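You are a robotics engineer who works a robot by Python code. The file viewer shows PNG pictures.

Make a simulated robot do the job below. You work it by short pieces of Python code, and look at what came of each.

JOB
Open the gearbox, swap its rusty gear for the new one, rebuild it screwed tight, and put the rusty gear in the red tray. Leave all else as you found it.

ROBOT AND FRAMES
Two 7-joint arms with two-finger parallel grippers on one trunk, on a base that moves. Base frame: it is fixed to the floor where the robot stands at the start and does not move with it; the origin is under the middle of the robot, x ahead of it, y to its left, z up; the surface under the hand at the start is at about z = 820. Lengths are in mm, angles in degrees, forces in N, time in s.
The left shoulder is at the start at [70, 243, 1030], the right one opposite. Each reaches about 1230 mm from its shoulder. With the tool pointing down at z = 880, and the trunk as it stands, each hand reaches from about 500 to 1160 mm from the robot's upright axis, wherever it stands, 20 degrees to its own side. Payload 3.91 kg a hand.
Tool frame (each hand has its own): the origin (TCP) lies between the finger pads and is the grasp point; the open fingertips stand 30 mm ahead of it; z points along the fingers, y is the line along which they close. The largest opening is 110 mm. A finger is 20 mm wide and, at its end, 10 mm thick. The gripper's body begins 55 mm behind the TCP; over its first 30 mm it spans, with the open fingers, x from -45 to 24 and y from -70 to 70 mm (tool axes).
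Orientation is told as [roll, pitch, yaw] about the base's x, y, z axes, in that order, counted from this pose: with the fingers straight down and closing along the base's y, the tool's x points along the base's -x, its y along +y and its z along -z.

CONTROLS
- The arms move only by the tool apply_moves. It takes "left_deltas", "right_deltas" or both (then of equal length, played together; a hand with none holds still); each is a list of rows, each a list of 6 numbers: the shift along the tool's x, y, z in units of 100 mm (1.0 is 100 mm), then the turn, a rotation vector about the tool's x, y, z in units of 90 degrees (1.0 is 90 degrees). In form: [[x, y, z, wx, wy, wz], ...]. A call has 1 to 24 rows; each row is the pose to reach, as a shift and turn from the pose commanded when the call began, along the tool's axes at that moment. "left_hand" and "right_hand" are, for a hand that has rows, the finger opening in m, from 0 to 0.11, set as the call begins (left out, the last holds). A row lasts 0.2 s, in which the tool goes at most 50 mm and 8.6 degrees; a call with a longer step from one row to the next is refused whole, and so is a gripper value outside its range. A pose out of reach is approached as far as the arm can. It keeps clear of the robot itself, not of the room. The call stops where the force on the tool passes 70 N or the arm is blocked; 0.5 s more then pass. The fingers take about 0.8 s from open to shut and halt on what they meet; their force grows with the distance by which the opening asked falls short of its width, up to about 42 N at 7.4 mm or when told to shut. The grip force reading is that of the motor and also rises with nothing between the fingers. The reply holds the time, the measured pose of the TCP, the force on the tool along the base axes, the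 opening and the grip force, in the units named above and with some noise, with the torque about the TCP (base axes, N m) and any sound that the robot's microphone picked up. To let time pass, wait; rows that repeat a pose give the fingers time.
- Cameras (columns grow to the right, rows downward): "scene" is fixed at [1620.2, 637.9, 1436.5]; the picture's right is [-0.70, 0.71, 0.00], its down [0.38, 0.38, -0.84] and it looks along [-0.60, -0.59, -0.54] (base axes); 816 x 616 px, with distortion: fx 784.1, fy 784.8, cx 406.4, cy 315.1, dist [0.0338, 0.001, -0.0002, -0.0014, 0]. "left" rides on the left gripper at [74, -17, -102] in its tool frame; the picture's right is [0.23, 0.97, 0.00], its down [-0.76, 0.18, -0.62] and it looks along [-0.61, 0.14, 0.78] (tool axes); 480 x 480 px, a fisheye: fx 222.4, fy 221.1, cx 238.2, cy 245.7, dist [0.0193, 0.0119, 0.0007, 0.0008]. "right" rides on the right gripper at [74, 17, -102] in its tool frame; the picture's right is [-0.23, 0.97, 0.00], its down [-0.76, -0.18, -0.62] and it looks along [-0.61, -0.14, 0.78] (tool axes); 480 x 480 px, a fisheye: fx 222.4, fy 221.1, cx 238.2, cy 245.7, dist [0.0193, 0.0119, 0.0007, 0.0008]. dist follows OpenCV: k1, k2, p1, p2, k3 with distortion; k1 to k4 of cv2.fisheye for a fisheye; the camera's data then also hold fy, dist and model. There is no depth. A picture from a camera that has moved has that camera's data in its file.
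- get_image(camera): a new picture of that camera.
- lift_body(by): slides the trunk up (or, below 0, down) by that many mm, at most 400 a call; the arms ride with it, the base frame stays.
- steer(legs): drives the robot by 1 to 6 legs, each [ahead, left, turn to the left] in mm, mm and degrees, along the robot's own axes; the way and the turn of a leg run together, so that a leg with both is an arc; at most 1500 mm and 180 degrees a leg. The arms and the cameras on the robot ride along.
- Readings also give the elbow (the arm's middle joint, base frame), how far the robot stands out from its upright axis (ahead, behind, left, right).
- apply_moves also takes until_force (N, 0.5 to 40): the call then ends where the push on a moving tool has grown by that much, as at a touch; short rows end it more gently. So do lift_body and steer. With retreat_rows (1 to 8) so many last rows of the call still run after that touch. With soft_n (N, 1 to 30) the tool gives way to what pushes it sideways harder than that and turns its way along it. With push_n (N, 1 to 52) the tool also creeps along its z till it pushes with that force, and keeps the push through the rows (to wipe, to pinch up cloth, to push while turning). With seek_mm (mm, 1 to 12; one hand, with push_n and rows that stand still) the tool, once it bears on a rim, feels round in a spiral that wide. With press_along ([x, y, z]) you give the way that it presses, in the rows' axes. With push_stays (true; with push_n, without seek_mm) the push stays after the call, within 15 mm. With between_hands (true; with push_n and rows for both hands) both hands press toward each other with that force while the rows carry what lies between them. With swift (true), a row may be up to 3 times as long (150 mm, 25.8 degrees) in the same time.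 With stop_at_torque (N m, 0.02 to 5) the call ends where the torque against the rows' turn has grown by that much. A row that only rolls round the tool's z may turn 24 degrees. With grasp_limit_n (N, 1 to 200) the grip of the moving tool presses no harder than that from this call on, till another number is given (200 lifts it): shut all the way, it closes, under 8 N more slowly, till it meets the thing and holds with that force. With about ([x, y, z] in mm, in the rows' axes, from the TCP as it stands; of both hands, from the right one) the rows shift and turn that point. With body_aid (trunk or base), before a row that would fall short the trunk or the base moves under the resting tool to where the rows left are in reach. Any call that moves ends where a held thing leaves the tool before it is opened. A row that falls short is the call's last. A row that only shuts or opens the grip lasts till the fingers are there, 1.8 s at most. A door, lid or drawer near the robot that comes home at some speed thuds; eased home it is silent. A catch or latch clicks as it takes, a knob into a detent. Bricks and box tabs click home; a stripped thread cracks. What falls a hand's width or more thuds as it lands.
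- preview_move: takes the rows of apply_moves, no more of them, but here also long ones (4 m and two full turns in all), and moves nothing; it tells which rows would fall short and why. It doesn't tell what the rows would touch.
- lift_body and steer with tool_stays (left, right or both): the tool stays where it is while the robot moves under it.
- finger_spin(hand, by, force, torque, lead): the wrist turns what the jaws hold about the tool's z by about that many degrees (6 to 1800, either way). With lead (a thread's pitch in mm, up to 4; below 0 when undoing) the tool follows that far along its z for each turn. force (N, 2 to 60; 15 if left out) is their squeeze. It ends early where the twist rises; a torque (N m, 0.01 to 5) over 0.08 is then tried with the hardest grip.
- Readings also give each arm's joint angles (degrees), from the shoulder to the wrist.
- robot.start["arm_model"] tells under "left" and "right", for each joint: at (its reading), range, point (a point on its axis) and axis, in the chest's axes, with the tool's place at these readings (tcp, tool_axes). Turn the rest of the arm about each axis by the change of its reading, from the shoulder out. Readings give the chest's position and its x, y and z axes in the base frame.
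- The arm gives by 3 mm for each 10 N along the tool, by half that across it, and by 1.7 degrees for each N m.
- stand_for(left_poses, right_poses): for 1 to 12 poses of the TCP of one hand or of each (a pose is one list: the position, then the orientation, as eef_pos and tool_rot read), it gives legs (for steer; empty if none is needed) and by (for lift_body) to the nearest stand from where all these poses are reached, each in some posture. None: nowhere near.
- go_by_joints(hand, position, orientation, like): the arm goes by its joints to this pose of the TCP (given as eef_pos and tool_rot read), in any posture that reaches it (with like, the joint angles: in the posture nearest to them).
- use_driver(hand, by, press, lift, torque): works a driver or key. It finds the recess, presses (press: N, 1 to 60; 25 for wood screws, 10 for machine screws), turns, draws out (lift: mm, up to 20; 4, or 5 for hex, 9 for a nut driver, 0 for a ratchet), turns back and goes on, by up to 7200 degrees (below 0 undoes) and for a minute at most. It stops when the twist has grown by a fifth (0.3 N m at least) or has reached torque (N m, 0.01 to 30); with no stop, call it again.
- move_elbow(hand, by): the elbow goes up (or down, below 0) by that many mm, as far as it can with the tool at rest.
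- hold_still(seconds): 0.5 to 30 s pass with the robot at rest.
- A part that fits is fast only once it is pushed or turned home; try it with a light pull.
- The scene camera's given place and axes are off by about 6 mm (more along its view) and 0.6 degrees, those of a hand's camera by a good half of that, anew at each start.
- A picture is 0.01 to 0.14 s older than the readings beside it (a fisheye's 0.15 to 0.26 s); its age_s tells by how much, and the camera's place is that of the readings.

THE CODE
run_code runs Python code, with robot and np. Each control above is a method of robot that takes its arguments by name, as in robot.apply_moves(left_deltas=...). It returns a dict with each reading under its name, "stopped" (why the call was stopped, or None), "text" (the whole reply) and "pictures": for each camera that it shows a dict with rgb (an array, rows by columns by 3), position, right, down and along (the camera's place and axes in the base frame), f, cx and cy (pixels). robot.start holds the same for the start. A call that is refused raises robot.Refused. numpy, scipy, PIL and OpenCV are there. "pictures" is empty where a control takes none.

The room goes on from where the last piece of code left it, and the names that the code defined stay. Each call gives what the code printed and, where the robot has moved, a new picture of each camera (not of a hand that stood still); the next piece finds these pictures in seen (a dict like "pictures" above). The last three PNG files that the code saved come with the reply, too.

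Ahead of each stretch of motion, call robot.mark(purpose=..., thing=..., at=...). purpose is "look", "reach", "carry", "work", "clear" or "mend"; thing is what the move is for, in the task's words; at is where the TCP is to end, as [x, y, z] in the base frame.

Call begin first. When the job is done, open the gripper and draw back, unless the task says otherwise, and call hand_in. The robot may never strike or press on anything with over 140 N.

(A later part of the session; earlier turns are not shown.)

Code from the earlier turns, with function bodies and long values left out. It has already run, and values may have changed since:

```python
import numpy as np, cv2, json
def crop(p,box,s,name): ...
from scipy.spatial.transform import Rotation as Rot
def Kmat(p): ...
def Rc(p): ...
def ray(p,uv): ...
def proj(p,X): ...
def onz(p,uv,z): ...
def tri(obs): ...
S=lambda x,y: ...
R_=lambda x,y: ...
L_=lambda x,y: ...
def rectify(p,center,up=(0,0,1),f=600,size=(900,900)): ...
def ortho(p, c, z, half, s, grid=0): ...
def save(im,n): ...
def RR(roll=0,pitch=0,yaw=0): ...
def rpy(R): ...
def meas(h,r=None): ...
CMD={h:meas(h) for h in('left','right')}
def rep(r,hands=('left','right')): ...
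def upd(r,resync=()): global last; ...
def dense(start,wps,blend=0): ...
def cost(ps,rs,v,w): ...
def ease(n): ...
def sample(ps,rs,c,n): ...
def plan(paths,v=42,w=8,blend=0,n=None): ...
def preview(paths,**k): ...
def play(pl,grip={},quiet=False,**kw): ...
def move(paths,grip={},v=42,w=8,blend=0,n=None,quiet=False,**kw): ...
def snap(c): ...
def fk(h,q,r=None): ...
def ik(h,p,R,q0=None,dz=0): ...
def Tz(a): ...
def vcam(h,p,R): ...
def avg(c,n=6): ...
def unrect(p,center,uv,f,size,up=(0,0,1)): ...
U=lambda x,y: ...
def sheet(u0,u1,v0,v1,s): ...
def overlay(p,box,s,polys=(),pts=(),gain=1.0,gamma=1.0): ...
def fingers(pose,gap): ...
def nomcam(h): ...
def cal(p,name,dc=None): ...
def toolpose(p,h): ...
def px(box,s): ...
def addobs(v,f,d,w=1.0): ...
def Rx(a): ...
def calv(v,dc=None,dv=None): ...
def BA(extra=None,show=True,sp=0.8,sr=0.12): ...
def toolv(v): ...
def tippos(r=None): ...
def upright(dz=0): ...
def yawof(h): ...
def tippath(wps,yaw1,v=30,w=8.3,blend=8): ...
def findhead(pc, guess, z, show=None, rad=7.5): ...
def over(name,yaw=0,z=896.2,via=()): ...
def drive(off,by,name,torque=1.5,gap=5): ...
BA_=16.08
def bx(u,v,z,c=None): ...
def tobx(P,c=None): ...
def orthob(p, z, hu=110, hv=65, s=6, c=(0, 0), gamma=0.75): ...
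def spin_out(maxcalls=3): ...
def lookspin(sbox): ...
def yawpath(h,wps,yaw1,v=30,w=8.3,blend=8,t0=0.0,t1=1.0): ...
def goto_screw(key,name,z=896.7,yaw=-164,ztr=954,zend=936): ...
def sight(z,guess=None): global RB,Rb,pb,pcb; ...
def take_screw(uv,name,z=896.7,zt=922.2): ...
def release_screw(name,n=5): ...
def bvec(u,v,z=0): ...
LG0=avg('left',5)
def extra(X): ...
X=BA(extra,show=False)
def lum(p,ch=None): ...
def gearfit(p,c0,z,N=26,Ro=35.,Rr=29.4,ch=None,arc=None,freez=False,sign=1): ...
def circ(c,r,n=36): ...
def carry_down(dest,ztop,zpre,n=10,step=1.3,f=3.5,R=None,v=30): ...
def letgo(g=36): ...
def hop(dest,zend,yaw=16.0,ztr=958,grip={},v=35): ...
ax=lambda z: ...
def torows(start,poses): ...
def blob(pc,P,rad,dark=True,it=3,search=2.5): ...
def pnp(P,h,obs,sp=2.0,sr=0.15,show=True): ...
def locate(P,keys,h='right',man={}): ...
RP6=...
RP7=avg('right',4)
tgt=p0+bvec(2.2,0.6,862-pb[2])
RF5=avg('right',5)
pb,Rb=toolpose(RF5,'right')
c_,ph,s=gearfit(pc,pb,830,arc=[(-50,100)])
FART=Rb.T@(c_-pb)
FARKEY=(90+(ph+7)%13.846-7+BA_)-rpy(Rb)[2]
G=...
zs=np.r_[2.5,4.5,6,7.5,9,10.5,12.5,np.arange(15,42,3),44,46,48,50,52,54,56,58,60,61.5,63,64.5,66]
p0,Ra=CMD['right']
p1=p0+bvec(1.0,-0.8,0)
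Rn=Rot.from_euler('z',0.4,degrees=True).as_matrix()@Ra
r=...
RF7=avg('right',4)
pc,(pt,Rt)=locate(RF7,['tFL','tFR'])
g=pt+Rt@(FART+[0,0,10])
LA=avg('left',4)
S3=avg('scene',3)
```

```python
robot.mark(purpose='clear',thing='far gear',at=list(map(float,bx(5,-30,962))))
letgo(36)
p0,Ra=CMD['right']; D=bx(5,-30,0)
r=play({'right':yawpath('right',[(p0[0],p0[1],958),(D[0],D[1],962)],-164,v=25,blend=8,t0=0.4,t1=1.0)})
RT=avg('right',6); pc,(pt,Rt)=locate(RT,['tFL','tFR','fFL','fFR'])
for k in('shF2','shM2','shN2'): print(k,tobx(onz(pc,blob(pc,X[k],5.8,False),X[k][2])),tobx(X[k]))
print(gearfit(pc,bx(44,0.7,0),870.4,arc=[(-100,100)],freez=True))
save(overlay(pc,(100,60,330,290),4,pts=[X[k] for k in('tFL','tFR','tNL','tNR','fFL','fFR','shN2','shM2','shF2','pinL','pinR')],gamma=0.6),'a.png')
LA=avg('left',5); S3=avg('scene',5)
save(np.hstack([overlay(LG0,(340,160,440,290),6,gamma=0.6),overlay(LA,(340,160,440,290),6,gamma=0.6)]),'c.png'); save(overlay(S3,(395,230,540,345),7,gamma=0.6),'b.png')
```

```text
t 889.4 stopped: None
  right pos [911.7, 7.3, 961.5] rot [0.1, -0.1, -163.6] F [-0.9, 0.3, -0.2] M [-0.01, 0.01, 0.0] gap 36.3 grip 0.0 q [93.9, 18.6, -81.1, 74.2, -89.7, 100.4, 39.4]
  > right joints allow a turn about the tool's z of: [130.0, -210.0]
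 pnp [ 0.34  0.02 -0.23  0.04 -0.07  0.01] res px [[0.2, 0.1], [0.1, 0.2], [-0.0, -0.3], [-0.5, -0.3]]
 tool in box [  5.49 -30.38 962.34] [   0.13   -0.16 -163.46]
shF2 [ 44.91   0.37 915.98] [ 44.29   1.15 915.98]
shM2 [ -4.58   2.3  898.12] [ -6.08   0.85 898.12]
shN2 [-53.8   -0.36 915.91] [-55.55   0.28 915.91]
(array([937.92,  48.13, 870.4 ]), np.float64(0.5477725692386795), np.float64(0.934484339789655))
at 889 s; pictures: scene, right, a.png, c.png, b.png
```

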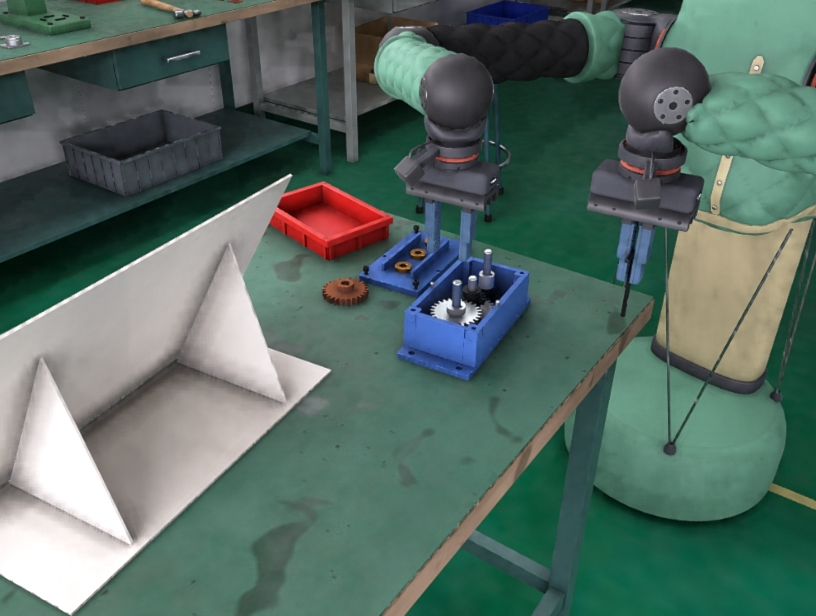

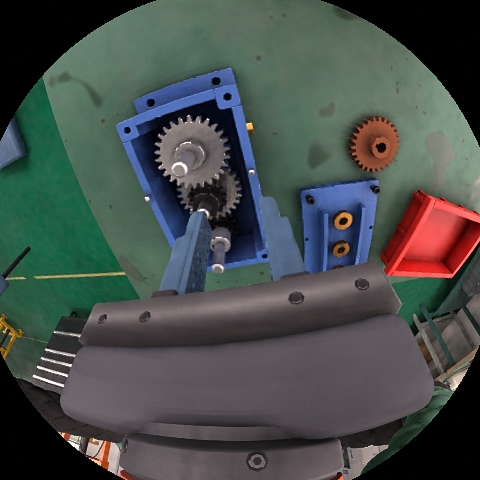

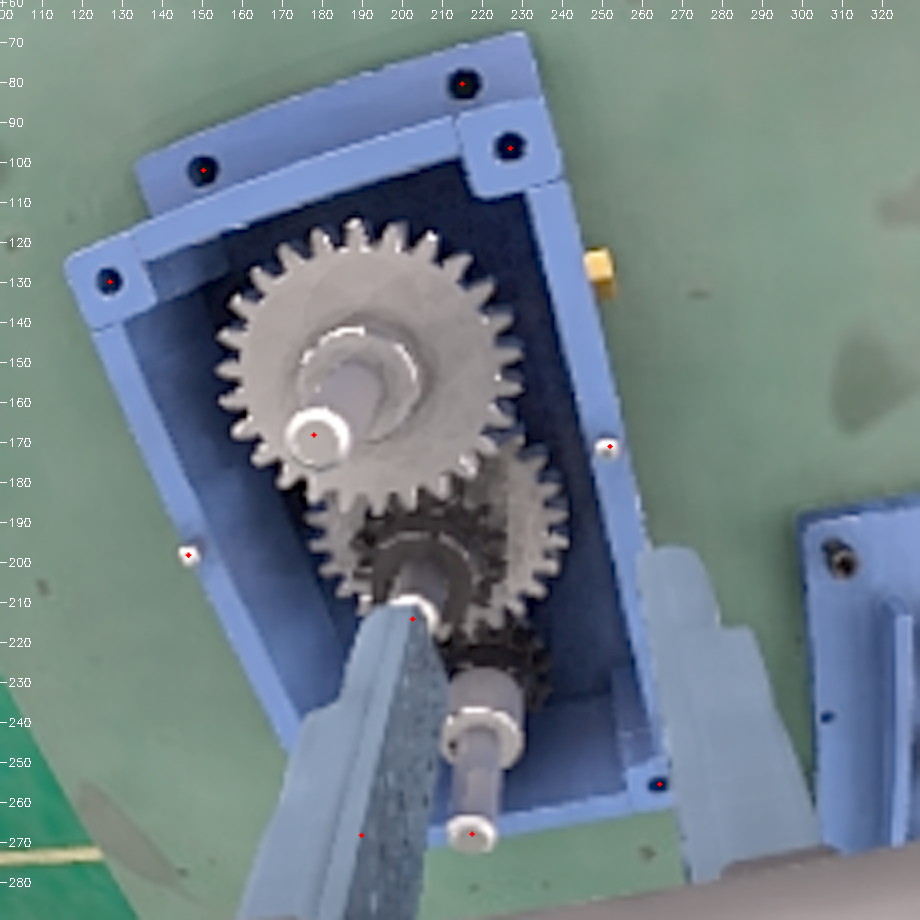

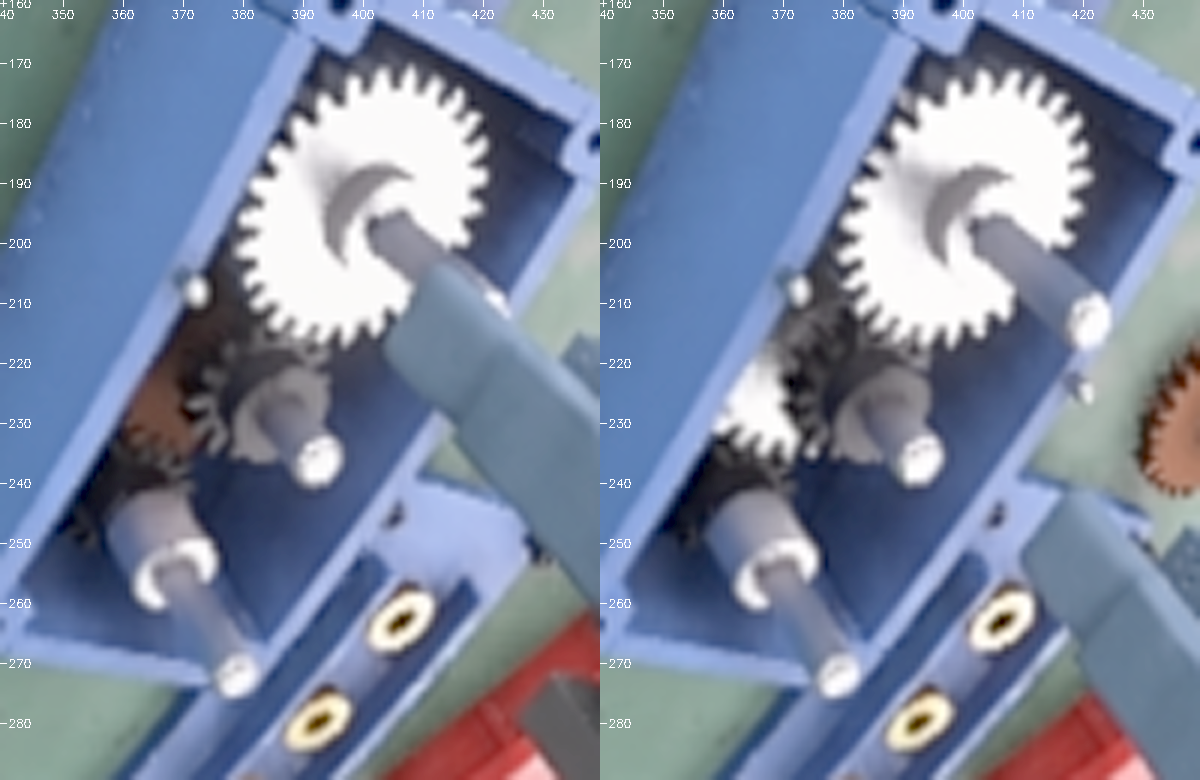

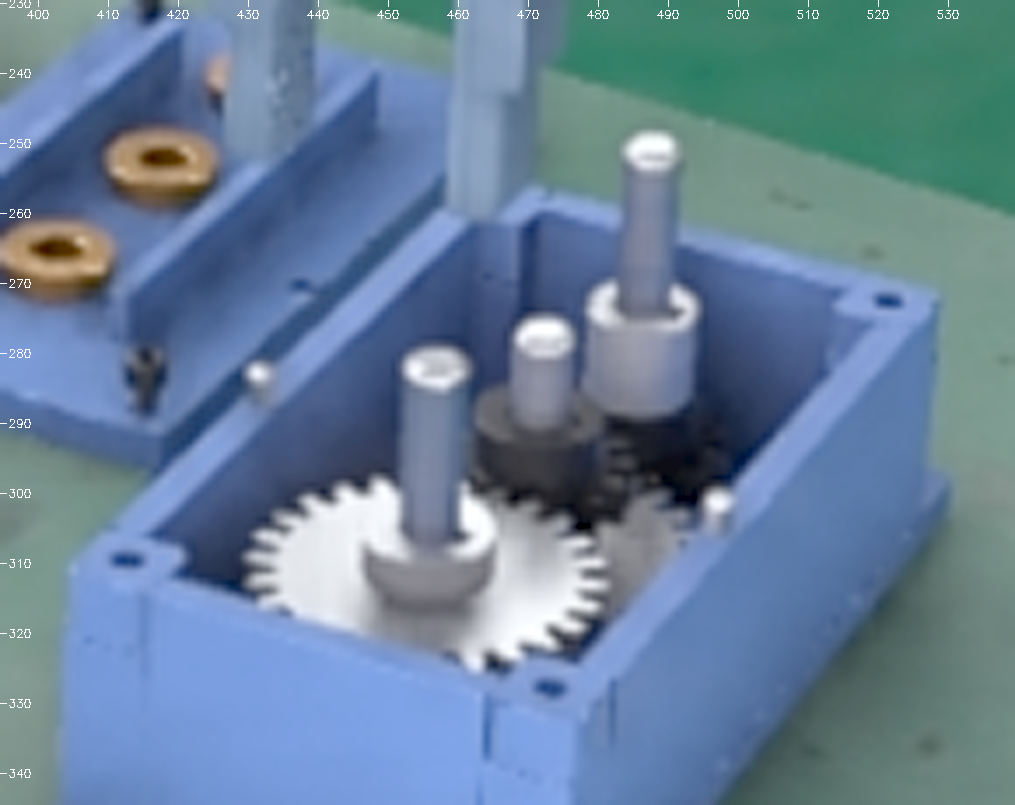

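```python
robot.mark(purpose='reach',thing='gearbox cover',at=[815,-147,861])
p0,Ra=CMD['right']; Rg=RR(0,0,-163.7)
r=move({'right':[((816,-147,945),Rg),((816,-147,880),Rg)]},v=32,blend=25,grip={'right':74})
RC6=avg('right',5); pb,Rb=toolpose(RC6,'right'); pc=cal(RC6,'right'); print(pb,tobx(pb),rpy(Rb))
save(orthob(pc,842,c=tobx(pb)[:2]),'a.png')
save(overlay(RC6,(100,50,340,300),4,gamma=0.7),'b.png')
```

```text
t 891.8 stopped: None
  right pos [816.3, -148.7, 878.9] rot [0.1, -0.1, -163.6] F [-0.3, 0.0, 0.1] M [0.03, 0.02, 0.01] gap 74.2 grip 0.1 q [87.5, 38.6, -81.2, 97.4, -91.5, 97.3, 42.0]
  > right joints allow a turn about the tool's z of: [130.0, -210.0]
[ 815.62 -147.86  879.63] [-128.84 -153.76  879.63] [   0.11   -0.2  -163.53]
at 892 s; pictures: scene, right, a.png, b.png
```

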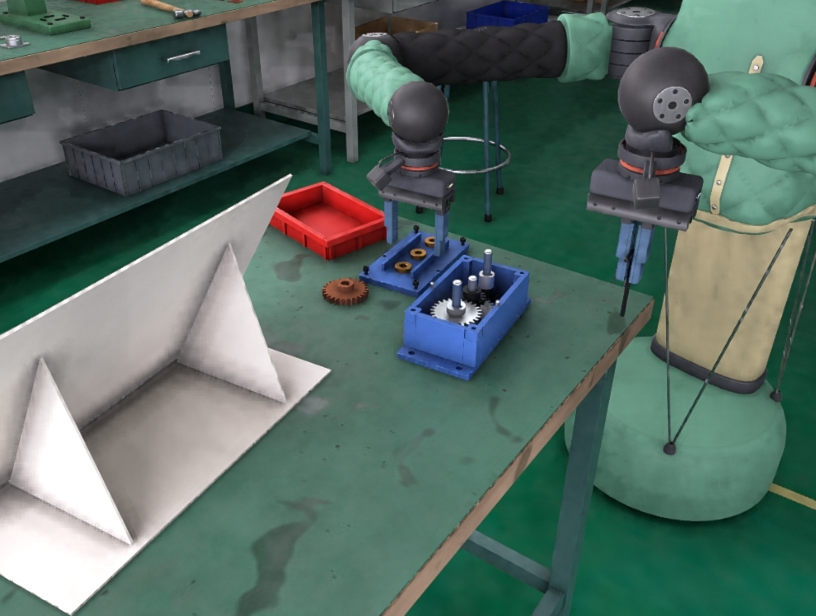

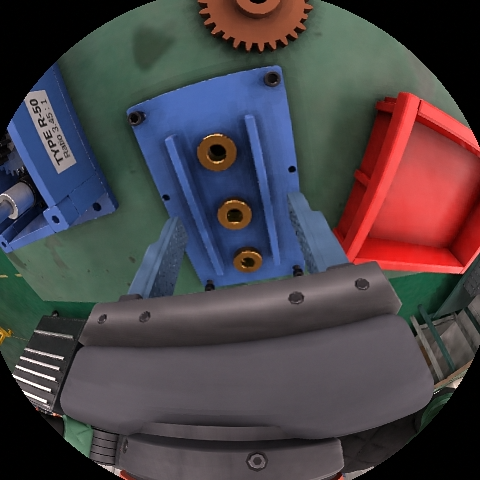

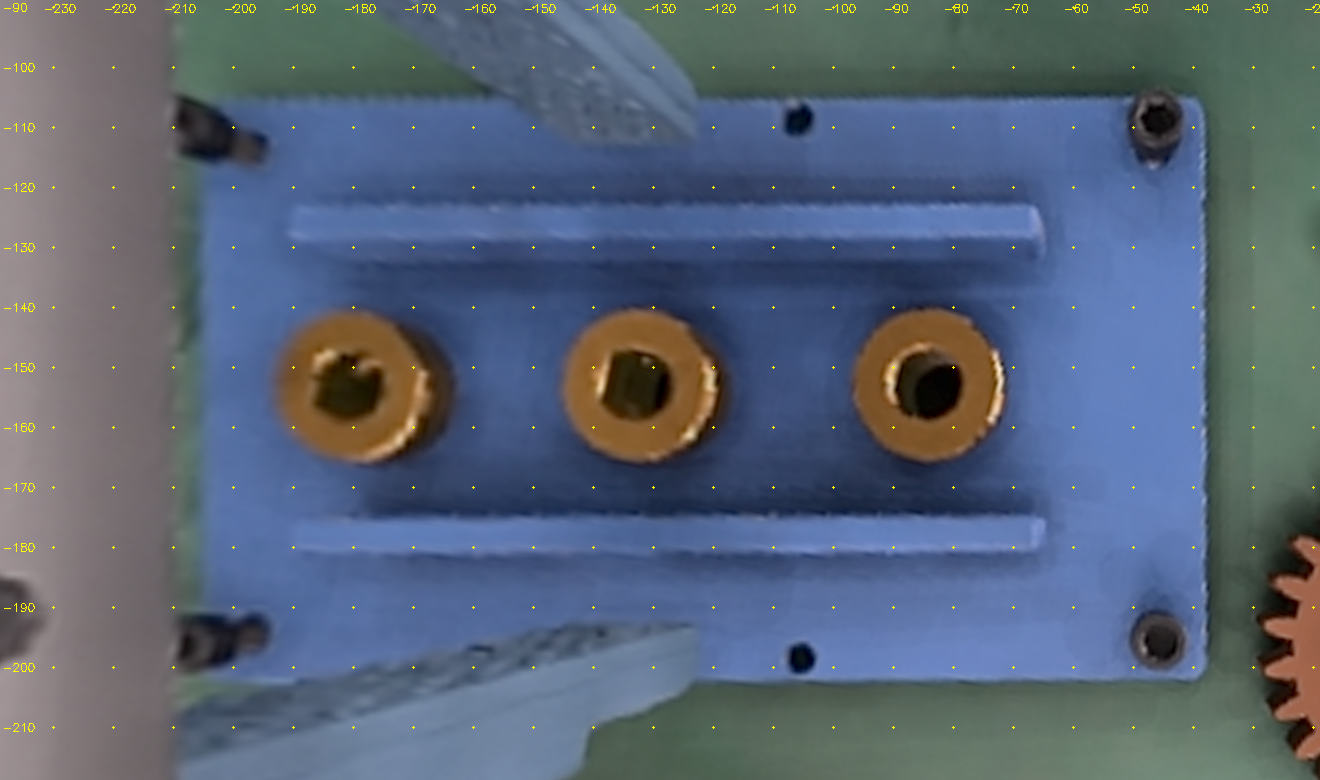

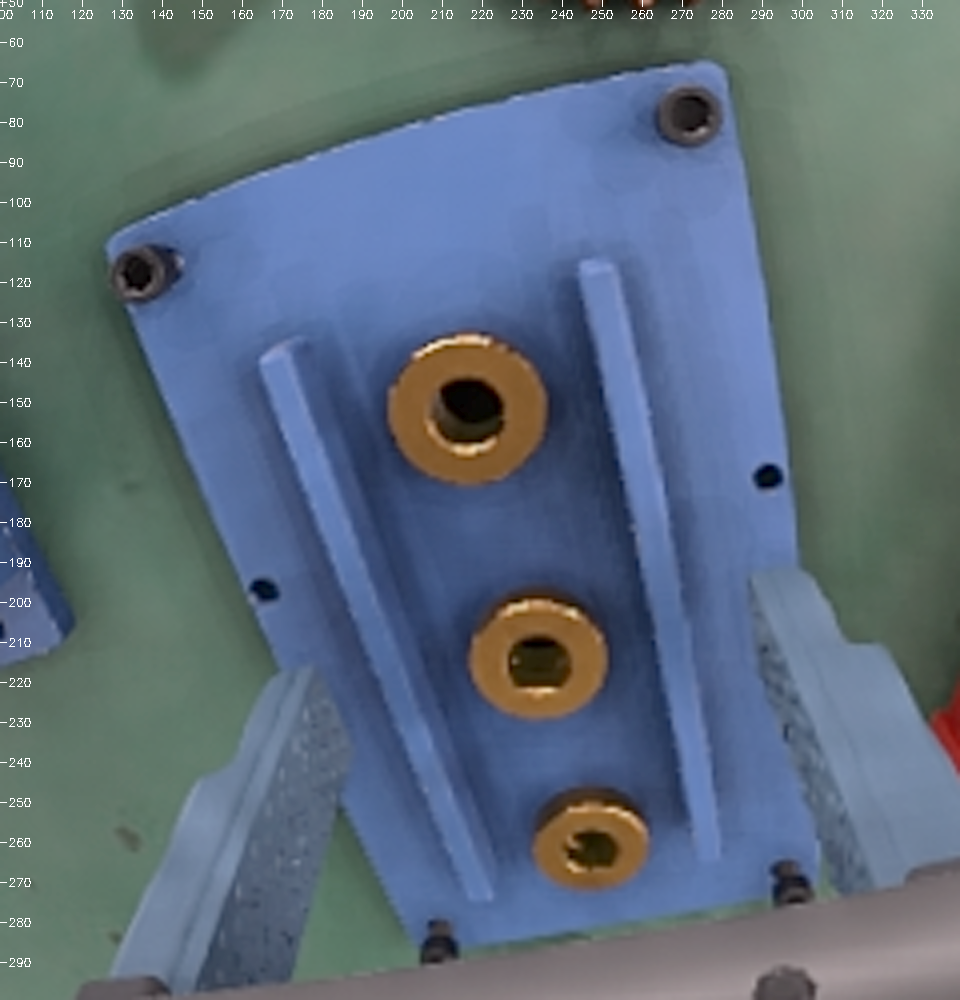

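```python
p0,Ra=CMD['right']; tgt=p0+bvec(0,1.3,860.3-pb[2]); Rg=RR(-0.1,0.2,-163.9)
r=move({'right':[(tgt+[0,0,9],Rg),(tgt,Rg)]},v=10,blend=3,grip={'right':66},quiet=True)
r=play({'right':[CMD['right']]*3},grip={'right':0}); print(r['right_mean force'])
RC7=avg('right',6); pb,Rb=toolpose(RC7,'right'); pc=cal(RC7,'right'); print(pb,tobx(pb),rpy(Rb))
save(orthob(pc,827.8,c=tobx(pb)[:2]),'a.png')
save(overlay(RC7,(100,50,340,300),4,gamma=0.7),'b.png')
```

```text
t 893.6 stopped: None
  right pos [817.3, -147.1, 862.5] rot [-0.1, 0.1, -163.7] F [-1.6, -1.1, 5.0] M [-0.47, -0.11, -0.19] gap 57.9 grip 42.1 q [86.3, 38.7, -81.6, 97.5, -92.6, 95.9, 42.0]
  > right joints allow a turn about the tool's z of: [130.0, -210.0]
[-0.7, 0.47, 1.14]
[ 817.44 -146.72  861.  ] [-126.78 -153.16  861.  ] [  -0.1     0.1  -163.56]
at 894 s; pictures: scene, right, a.png, b.png
```

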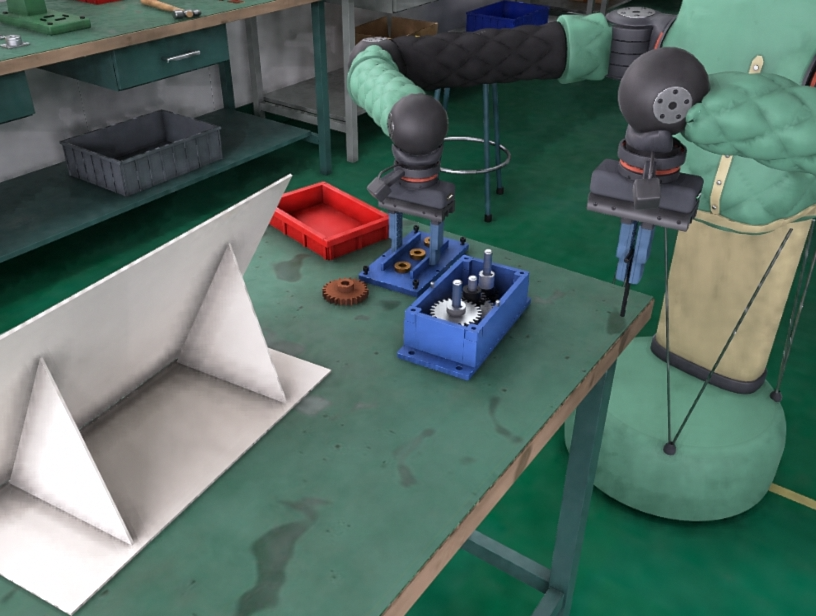

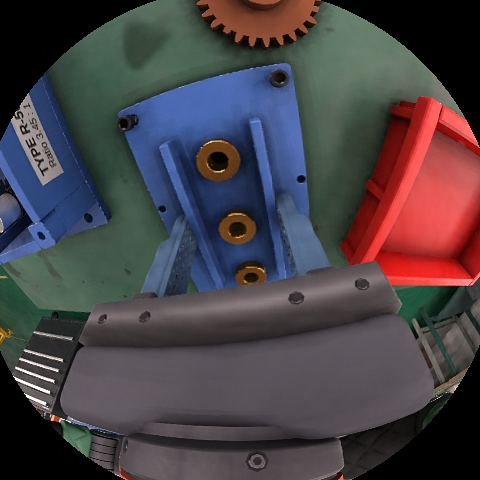

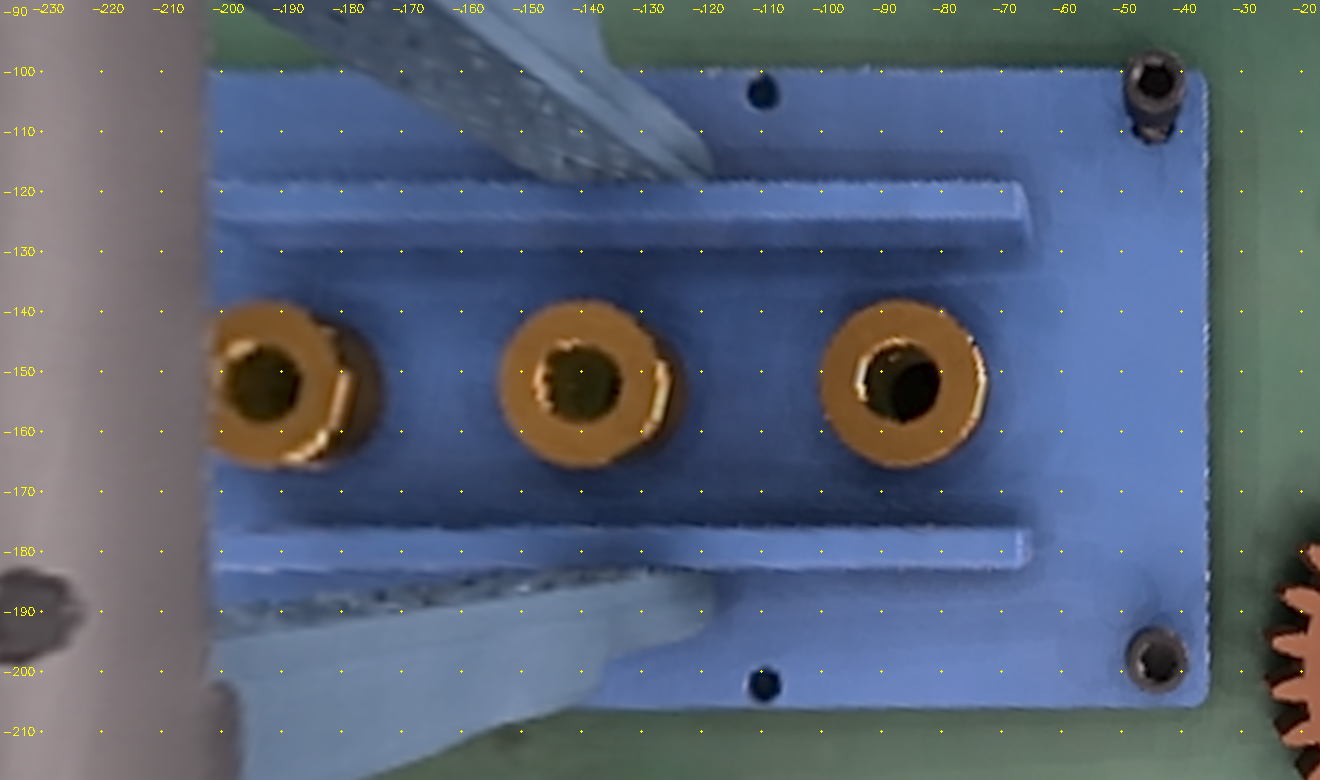

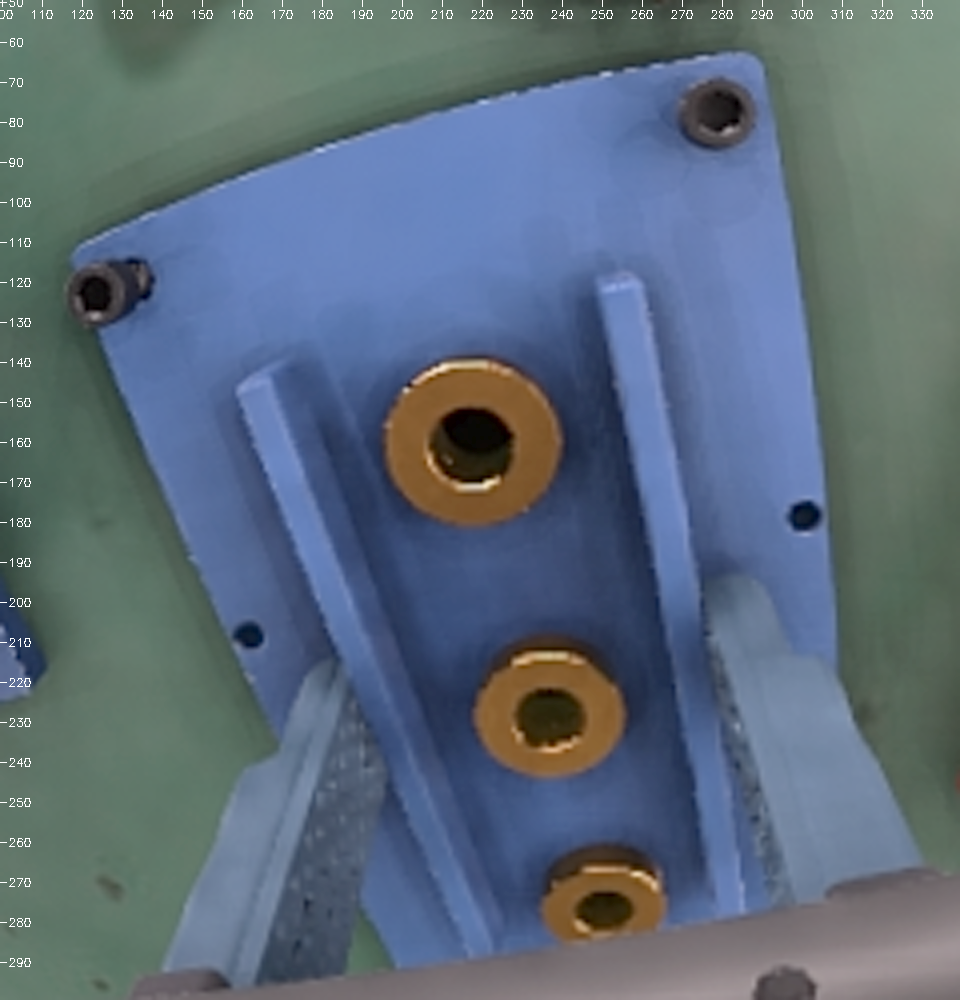

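```python
from scipy.ndimage import gaussian_filter, binary_erosion
def tabimg(pc,c,half,s):
    im=ortho(pc,c,819.8,half,s).astype(float); R_,G_,B_=[gaussian_filter(im[...,k],1.5) for k in range(3)]
    m=(G_>R_*1.04)&(G_>B_*1.0)&(G_>45)&(R_>0.45*G_)
    n=im.shape[0]; u,v=np.meshgrid(np.arange(n),np.arange(n)); Xg=np.stack([c[0]+half-v/s,c[1]+half-u/s,np.full(u.shape,819.8)],-1)
    uv=proj(pc,Xg); m&=np.hypot(uv[...,0]-238,uv[...,1]-245)<240
    b=tobx(np.moveaxis(Xg,-1,0)[:, 0, 0])
    from scipy.ndimage import binary_closing
    m=binary_erosion(binary_closing(m,iterations=int(2*s)),iterations=int(4*s))
    g=np.log(im.mean(2)+5); return (gaussian_filter(g,0.9*s)-gaussian_filter(g,4*s)).astype(np.float32),m,Xg
def tabmatch(cref,cnew,c=(930,20),half=220,s=2,P=14,Sx=5):
    A,ma,Xg=tabimg(cref,c,half,s); B,mb,_=tabimg(cnew,c,half,s); n=A.shape[0]; p=int(P*s); q=int(Sx*s); obs=[]
    ev=cv2.cornerMinEigenVal(A,p,3); ok=binary_erosion(ma&mb,np.ones((3,3)),iterations=p)
    ev[~ok]=0; ev[:p+q+1]=0; ev[-p-q-1:]=0; ev[:,:p+q+1]=0; ev[:,-p-q-1:]=0
    for _ in range(40):
        i,j=np.unravel_index(ev.argmax(),ev.shape)
        if ev[i,j]<=0: break
        ev[max(0,i-p):i+p,max(0,j-p):j+p]=0
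        if not(0<tobx(Xg[i,j])[1]+480<480+178): continue
        r=cv2.matchTemplate(B[i-p-q:i+p+q+1,j-p-q:j+p+q+1],A[i-p:i+p+1,j-p:j+p+1],cv2.TM_CCOEFF_NORMED); a,b=np.unravel_index(r.argmax(),r.shape)
        if r[a,b]<0.85 or a in(0,2*q) or b in(0,2*q): continue
        da=a-q+0.5*(r[a-1,b]-r[a+1,b])/(r[a-1,b]-2*r[a,b]+r[a+1,b]); db=b-q+0.5*(r[a,b-1]-r[a,b+1])/(r[a,b-1]-2*r[a,b]+r[a,b+1])
        obs.append((Xg[i,j],proj(cnew,Xg[i,j]-np.array([da,db,0])/s),0.3))
    return obs
REFS=[locate(RP6,['tFL','tFR','tNR'])[0],locate(RT,['tFL','tFR','fFL','fFR'])[0],locate(RP7,['tFL','tFR'])[0]]
def loctab(P,refs=None):
    cn=cal(P,'right'); obs=[]
    for cr in (refs or REFS): obs+=tabmatch(cr,cn)
    c,t=pnp(P,'right',obs,show=False); res=np.array([proj(c,o[0])-o[1] for o in obs]); print(' table fix',len(obs),'pts, med res',np.median(np.abs(res)).round(2),'tool in box',tobx(t[0]),rpy(t[1])); return c,t
print('test'); loctab(RT,REFS[:1]); loctab(RP7,REFS[:1])
G=bx(1.5,0.3,0)
robot.mark(purpose='carry',thing='gearbox cover',at=[float(G[0]),float(G[1]),922.])
p0,Ra=CMD['right']
r=play({'right':[(p0+[0,0,3],Ra),(p0+[0,0,9],Ra),(p0+[0,0,20],Ra)]},quiet=True)
r=move({'right':[((p0[0],p0[1],990),Ra),((G[0],G[1],990),Ra),((G[0],G[1],963),Ra)]},v=26,blend=16)
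RC8=avg('right',6); pc,(pt,Rt)=loctab(RC8); LA=avg('left',5); S3=avg('scene',5)
save(overlay(pc,(100,50,340,300),4,pts=[X[k] for k in('fFL','fFR','shN2','shM2','shF2')],gamma=0.7),'a.png')
save(overlay(S3,(390,190,545,385),6,gamma=0.7),'b.png'); save(overlay(LA,(320,120,480,320),5,gamma=0.7),'c.png')
```

```text
pnp [-1.12 -0.25  0.85 -0.01  0.01 -0.03] res px [[-0.0, -0.1], [0.0, 0.1], [0.0, 0.1]]
 tool in box [ -7.91  -1.39 950.55] [  -0.13   -0.06 -163.99]
 pnp [ 0.34  0.02 -0.23  0.04 -0.07  0.01] res px [[0.2, 0.1], [0.1, 0.2], [-0.0, -0.3], [-0.5, -0.3]]
 tool in box [  5.49 -30.38 962.34] [   0.13   -0.16 -163.46]
 pnp [-0.18 -0.17 -0.63  0.    0.01 -0.05] res px [[-0.0, -0.1], [0.0, 0.1]]
 tool in box [ -4.15   1.51 904.45] [   0.05   -0.09 -163.46]
test
 table fix 22 pts, med res 0.07 tool in box [  5.42 -30.62 962.12] [  -0.09   -0.16 -163.46]
 table fix 14 pts, med res 0.12 tool in box [ -4.25   1.61 904.  ] [   0.02   -0.13 -163.43]
t 897.9 stopped: None
  right pos [899.2, 36.4, 962.6] rot [-0.1, 0.2, -163.6] F [-0.2, 0.1, -6.9] M [-0.02, 0.01, 0.01] gap 57.9 grip 42.0 q [93.9, 16.9, -80.8, 75.1, -89.6, 100.3, 42.0]
  > right joints allow a turn about the tool's z of: [130.0, -210.0]
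 table fix 57 pts, med res 0.13 tool in box [  1.03  -0.56 963.3 ] [  -0.15    0.1  -163.5 ]
at 898 s; pictures: scene, right, a.png, b.png, c.png
```

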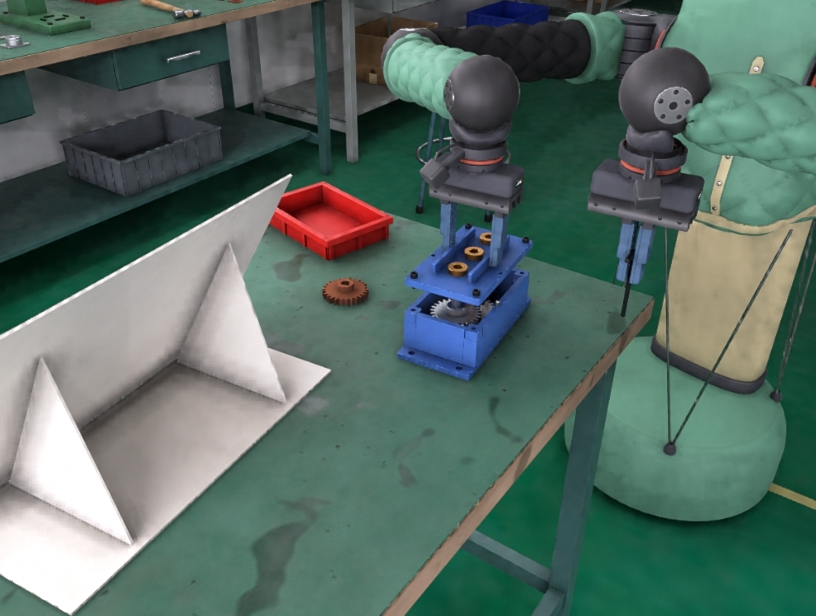

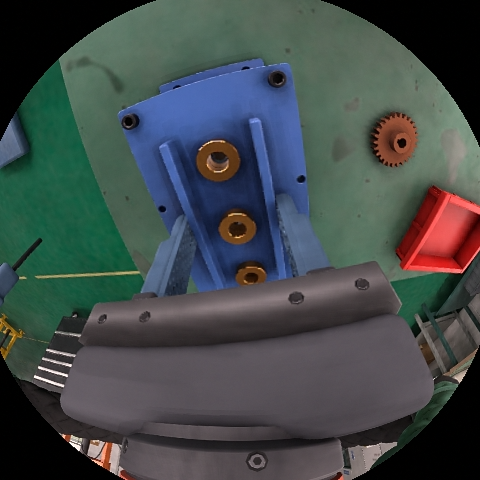

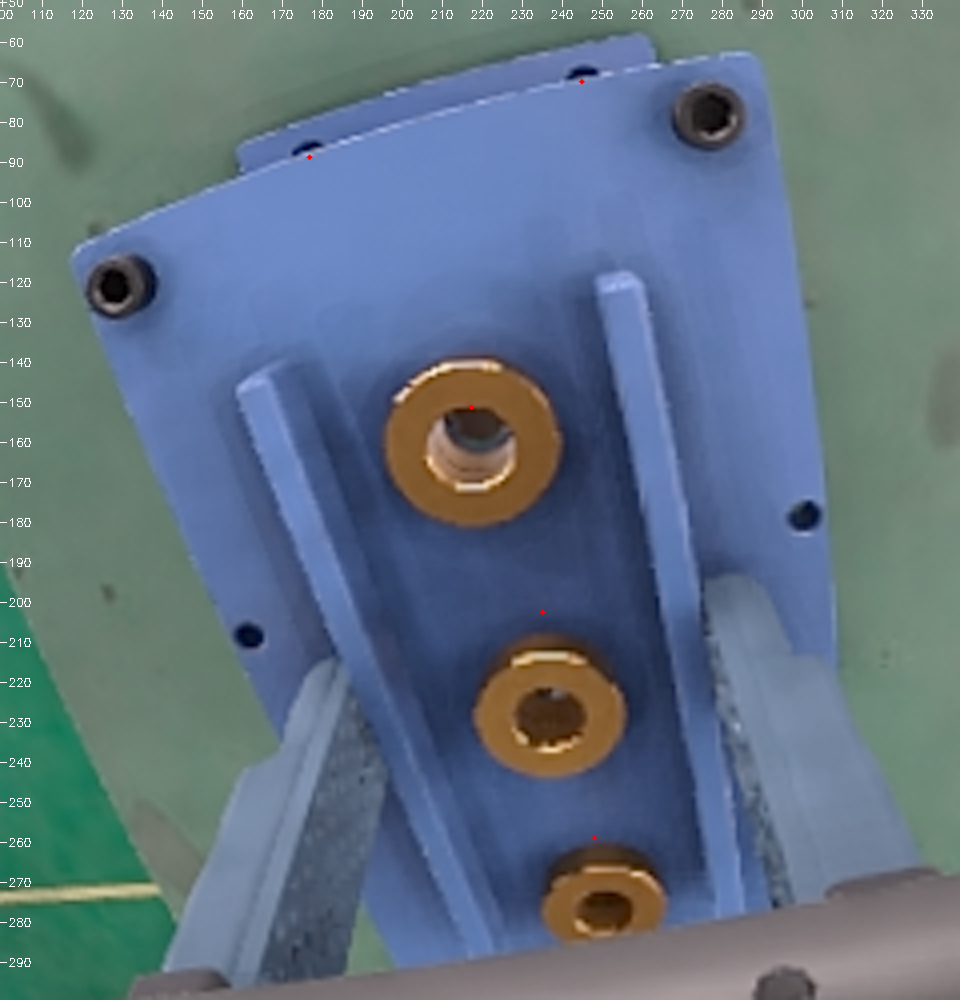

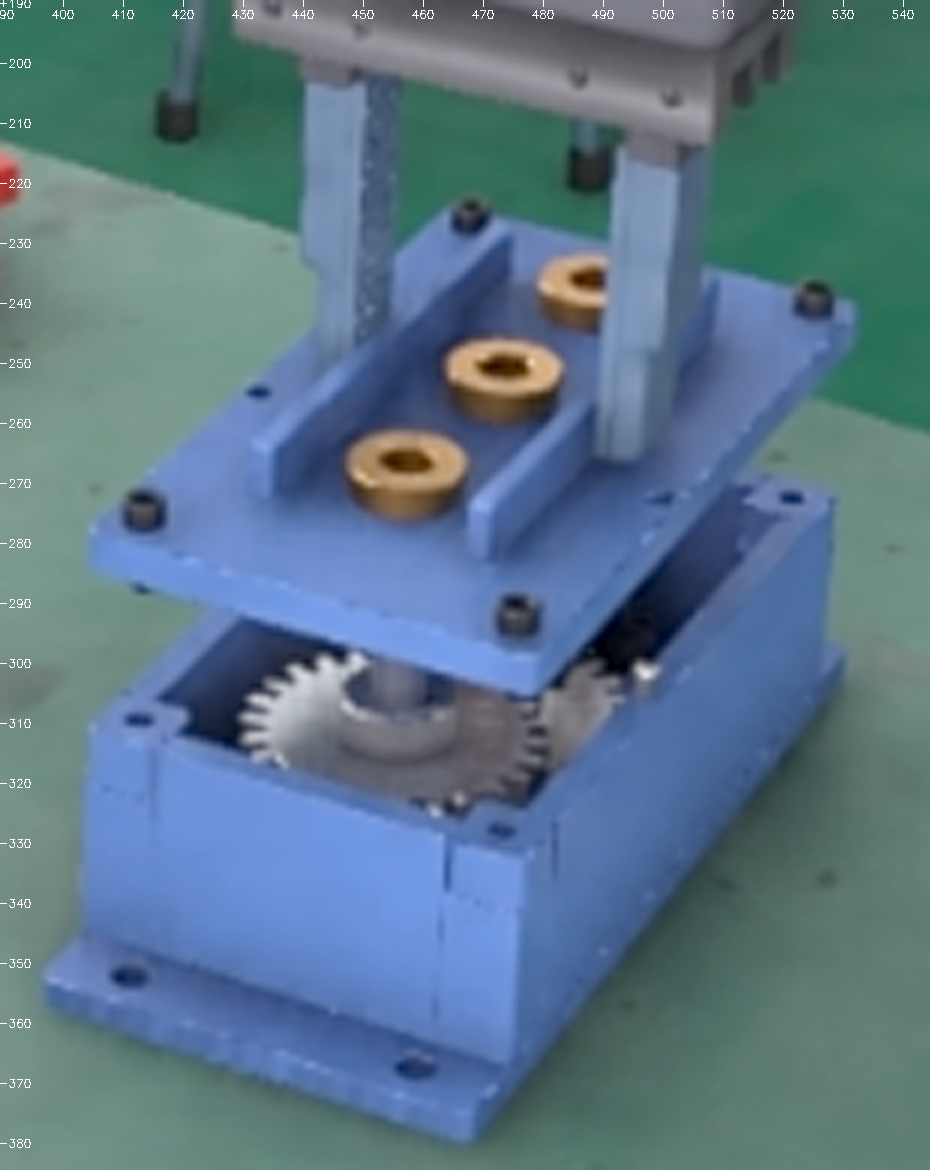

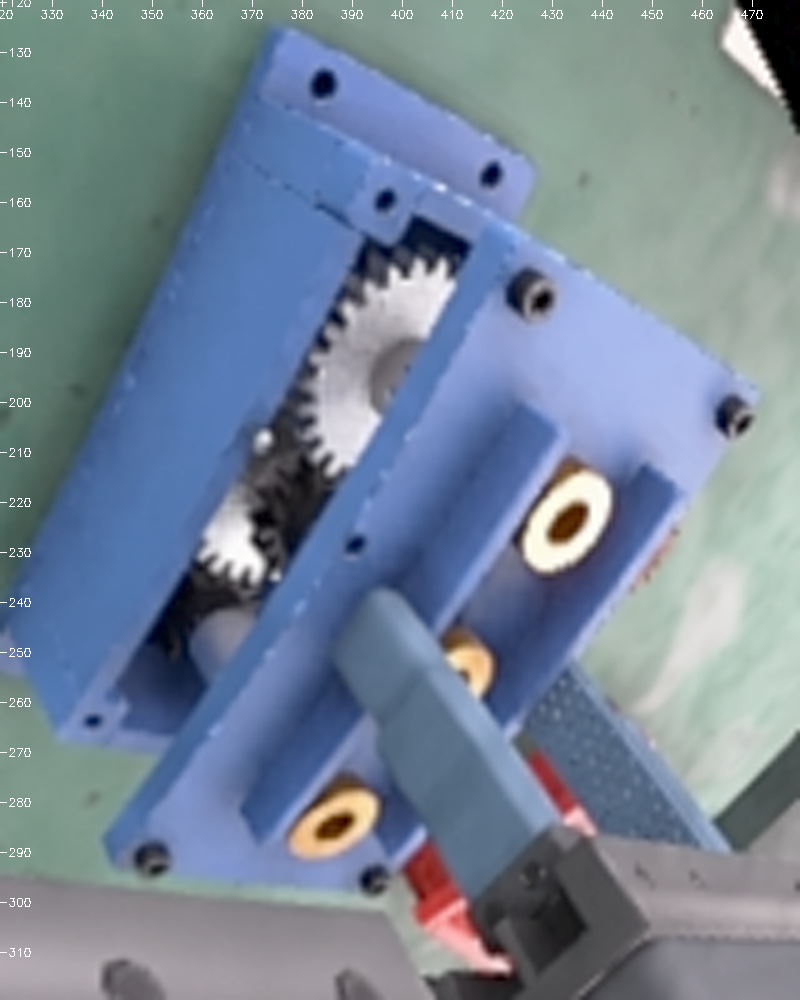

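```python
f_=px((100,50),4)
def intool(pc,pt,Rt,uv,zt):
    o,d=ray(pc,uv); o=Rt.T@(o-pt); d=Rt.T@d; return o+d*(zt-o[2])/d[2]
CF={'pinL':intool(pc,pt,Rt,f_(249,635),32.2),'pinR':intool(pc,pt,Rt,f_(804,515),32.2),
    'shF2':intool(pc,pt,Rt,f_(473,442),24.2),'shM2':intool(pc,pt,Rt,f_(550,713),24.2),'shN2':intool(pc,pt,Rt,f_(604,908),24.2),
    'tFL':intool(pc,pt,Rt,f_(116,286),26.2),'tFR':intool(pc,pt,Rt,f_(711,116),26.2)}
def covererr(pt,Rt):
    out={}
    for k,v in CF.items():
        w=tobx(pt+Rt@np.r_[v[:2],40.2]); out[k]=(tobx(X[k])-w)[:2]; print('  ',k,'cover',w,'box',tobx(X[k])[:2],'need',out[k])
    return out
e_=covererr(pt,Rt)
```

```text
pinL cover [ 18.65  48.44 923.26] box [18.63 49.7 ] need [-0.02  1.26]
   pinR cover [ 19.06 -49.38 923.01] box [ 19.3  -48.54] need [0.24 0.84]
   shF2 cover [ 44.16  -1.05 923.18] box [44.29  1.15] need [0.13 2.2 ]
   shM2 cover [ -5.19  -1.15 923.09] box [-6.08  0.85] need [-0.89  2.  ]
   shN2 cover [-55.03  -1.09 923.  ] box [-55.55   0.28] need [-0.52  1.37]
   tFL cover [ 83.09  43.56 923.36] box [82.88 44.81] need [-0.22  1.25]
   tFR cover [ 83.29 -43.29 923.14] box [ 83.28 -42.75] need [-0.01  0.54]
at 898 s; pictures: none, as the robot has not moved
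```

```python
robot.mark(purpose='work',thing='gearbox cover onto shafts and dowels',at=[float(G[0]),float(G[1]),922.])
p0,Ra=CMD['right']; p1=p0+bvec(-0.2,1.4,-4.5)
r=play({'right':[((p0+p1)/2,Ra),(p1,Ra)]})
RC9=avg('right',4); pc,(pt,Rt)=loctab(RC9); e_=covererr(pt,Rt)
```

```text
t 898.6 stopped: None
  right pos [897.7, 37.4, 957.1] rot [0.0, 0.1, -163.6] F [-0.4, 0.5, -6.8] M [-0.01, 0.03, 0.01] gap 57.9 grip 42.3 q [93.6, 17.0, -81.0, 75.2, -89.8, 100.0, 42.0]
  > right joints allow a turn about the tool's z of: [130.0, -210.0]
 table fix 51 pts, med res 0.15 tool in box [  1.76   0.78 958.62] [  -0.07    0.   -163.46]
   pinL cover [ 19.28  49.73 918.48] box [18.63 49.7 ] need [-0.65 -0.04]
   pinR cover [ 19.76 -48.09 918.37] box [ 19.3  -48.54] need [-0.45 -0.46]
   shF2 cover [ 44.82   0.27 918.42] box [44.29  1.15] need [-0.54  0.89]
   shM2 cover [ -4.52   0.13 918.42] box [-6.08  0.85] need [-1.56  0.72]
   shN2 cover [-54.37   0.15 918.42] box [-55.55   0.28] need [-1.18  0.13]
   tFL cover [ 83.73  44.9  918.48] box [82.88 44.81] need [-0.85 -0.09]
   tFR cover [ 83.99 -41.94 918.37] box [ 83.28 -42.75] need [-0.7  -0.81]
at 899 s; pictures: scene, right
```

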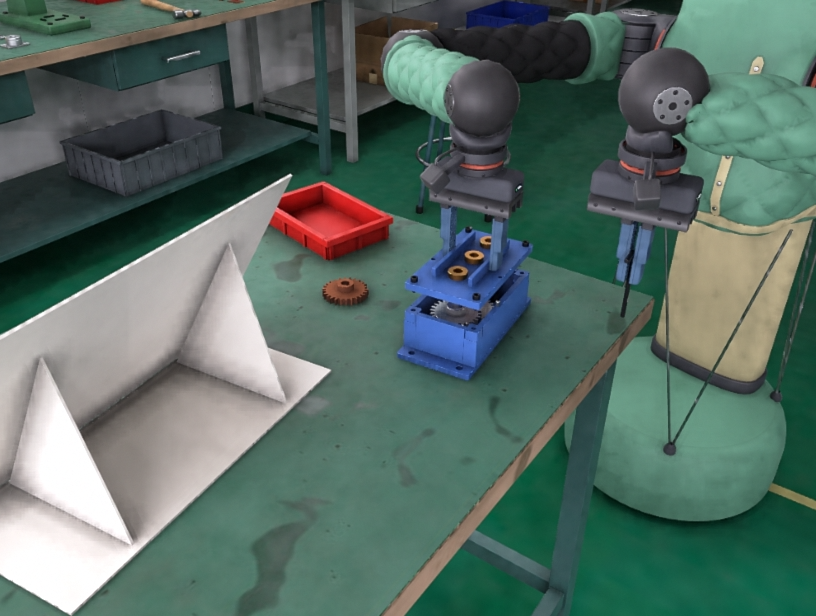

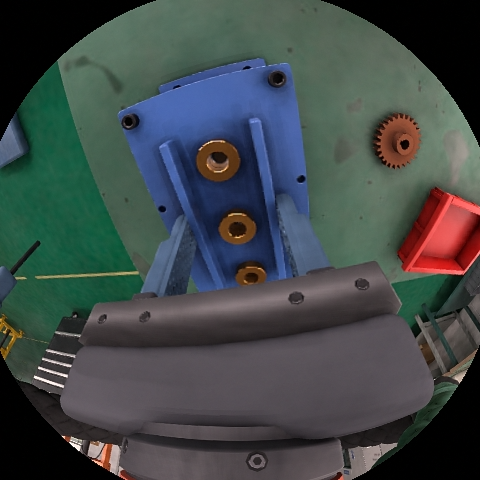

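```python
p0,Ra=CMD['right']; p1=p0+bvec(-0.6,0.0,0)
r=play({'right':[(p1-[0,0,z],Ra) for z in(1,2,3,4,5,6.5,8)]},until_force=4)
RC10=avg('right',4); pc,(pt,Rt)=loctab(RC10); e_=covererr(pt,Rt); S4=avg('scene',3)
save(np.hstack([overlay(RC9,(180,125,290,295),5,gamma=0.7),overlay(RC10,(180,125,290,295),5,gamma=0.7)]),'a.png')
save(overlay(S4,(390,200,545,345),7,gamma=0.7),'b.png')
```

```text
t 900.3 stopped: None
  right pos [898.7, 36.2, 950.8] rot [0.0, 0.1, -163.6] F [0.3, 0.1, -7.2] M [-0.04, -0.01, -0.02] gap 57.9 grip 41.8 q [93.3, 17.0, -81.2, 75.4, -90.0, 99.7, 42.1]
  > right joints allow a turn about the tool's z of: [130.0, -210.0]
 table fix 45 pts, med res 0.14 tool in box [  1.83   1.68 951.63] [  -0.07   -0.14 -163.46]
   pinL cover [ 19.25  50.64 911.45] box [18.63 49.7 ] need [-0.62 -0.94]
   pinR cover [ 19.72 -47.18 911.33] box [ 19.3  -48.54] need [-0.41 -1.36]
   shF2 cover [ 44.79   1.17 911.33] box [44.29  1.15] need [-0.5  -0.01]
   shM2 cover [ -4.56   1.04 911.45] box [-6.08  0.85] need [-1.52 -0.19]
   shN2 cover [-54.4    1.07 911.57] box [-55.55   0.28] need [-1.15 -0.78]
   tFL cover [ 83.7   45.79 911.29] box [82.88 44.81] need [-0.82 -0.98]
   tFR cover [ 83.95 -41.05 911.19] box [ 83.28 -42.75] need [-0.66 -1.7 ]
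at 900 s; pictures: scene, right, a.png, b.png
```

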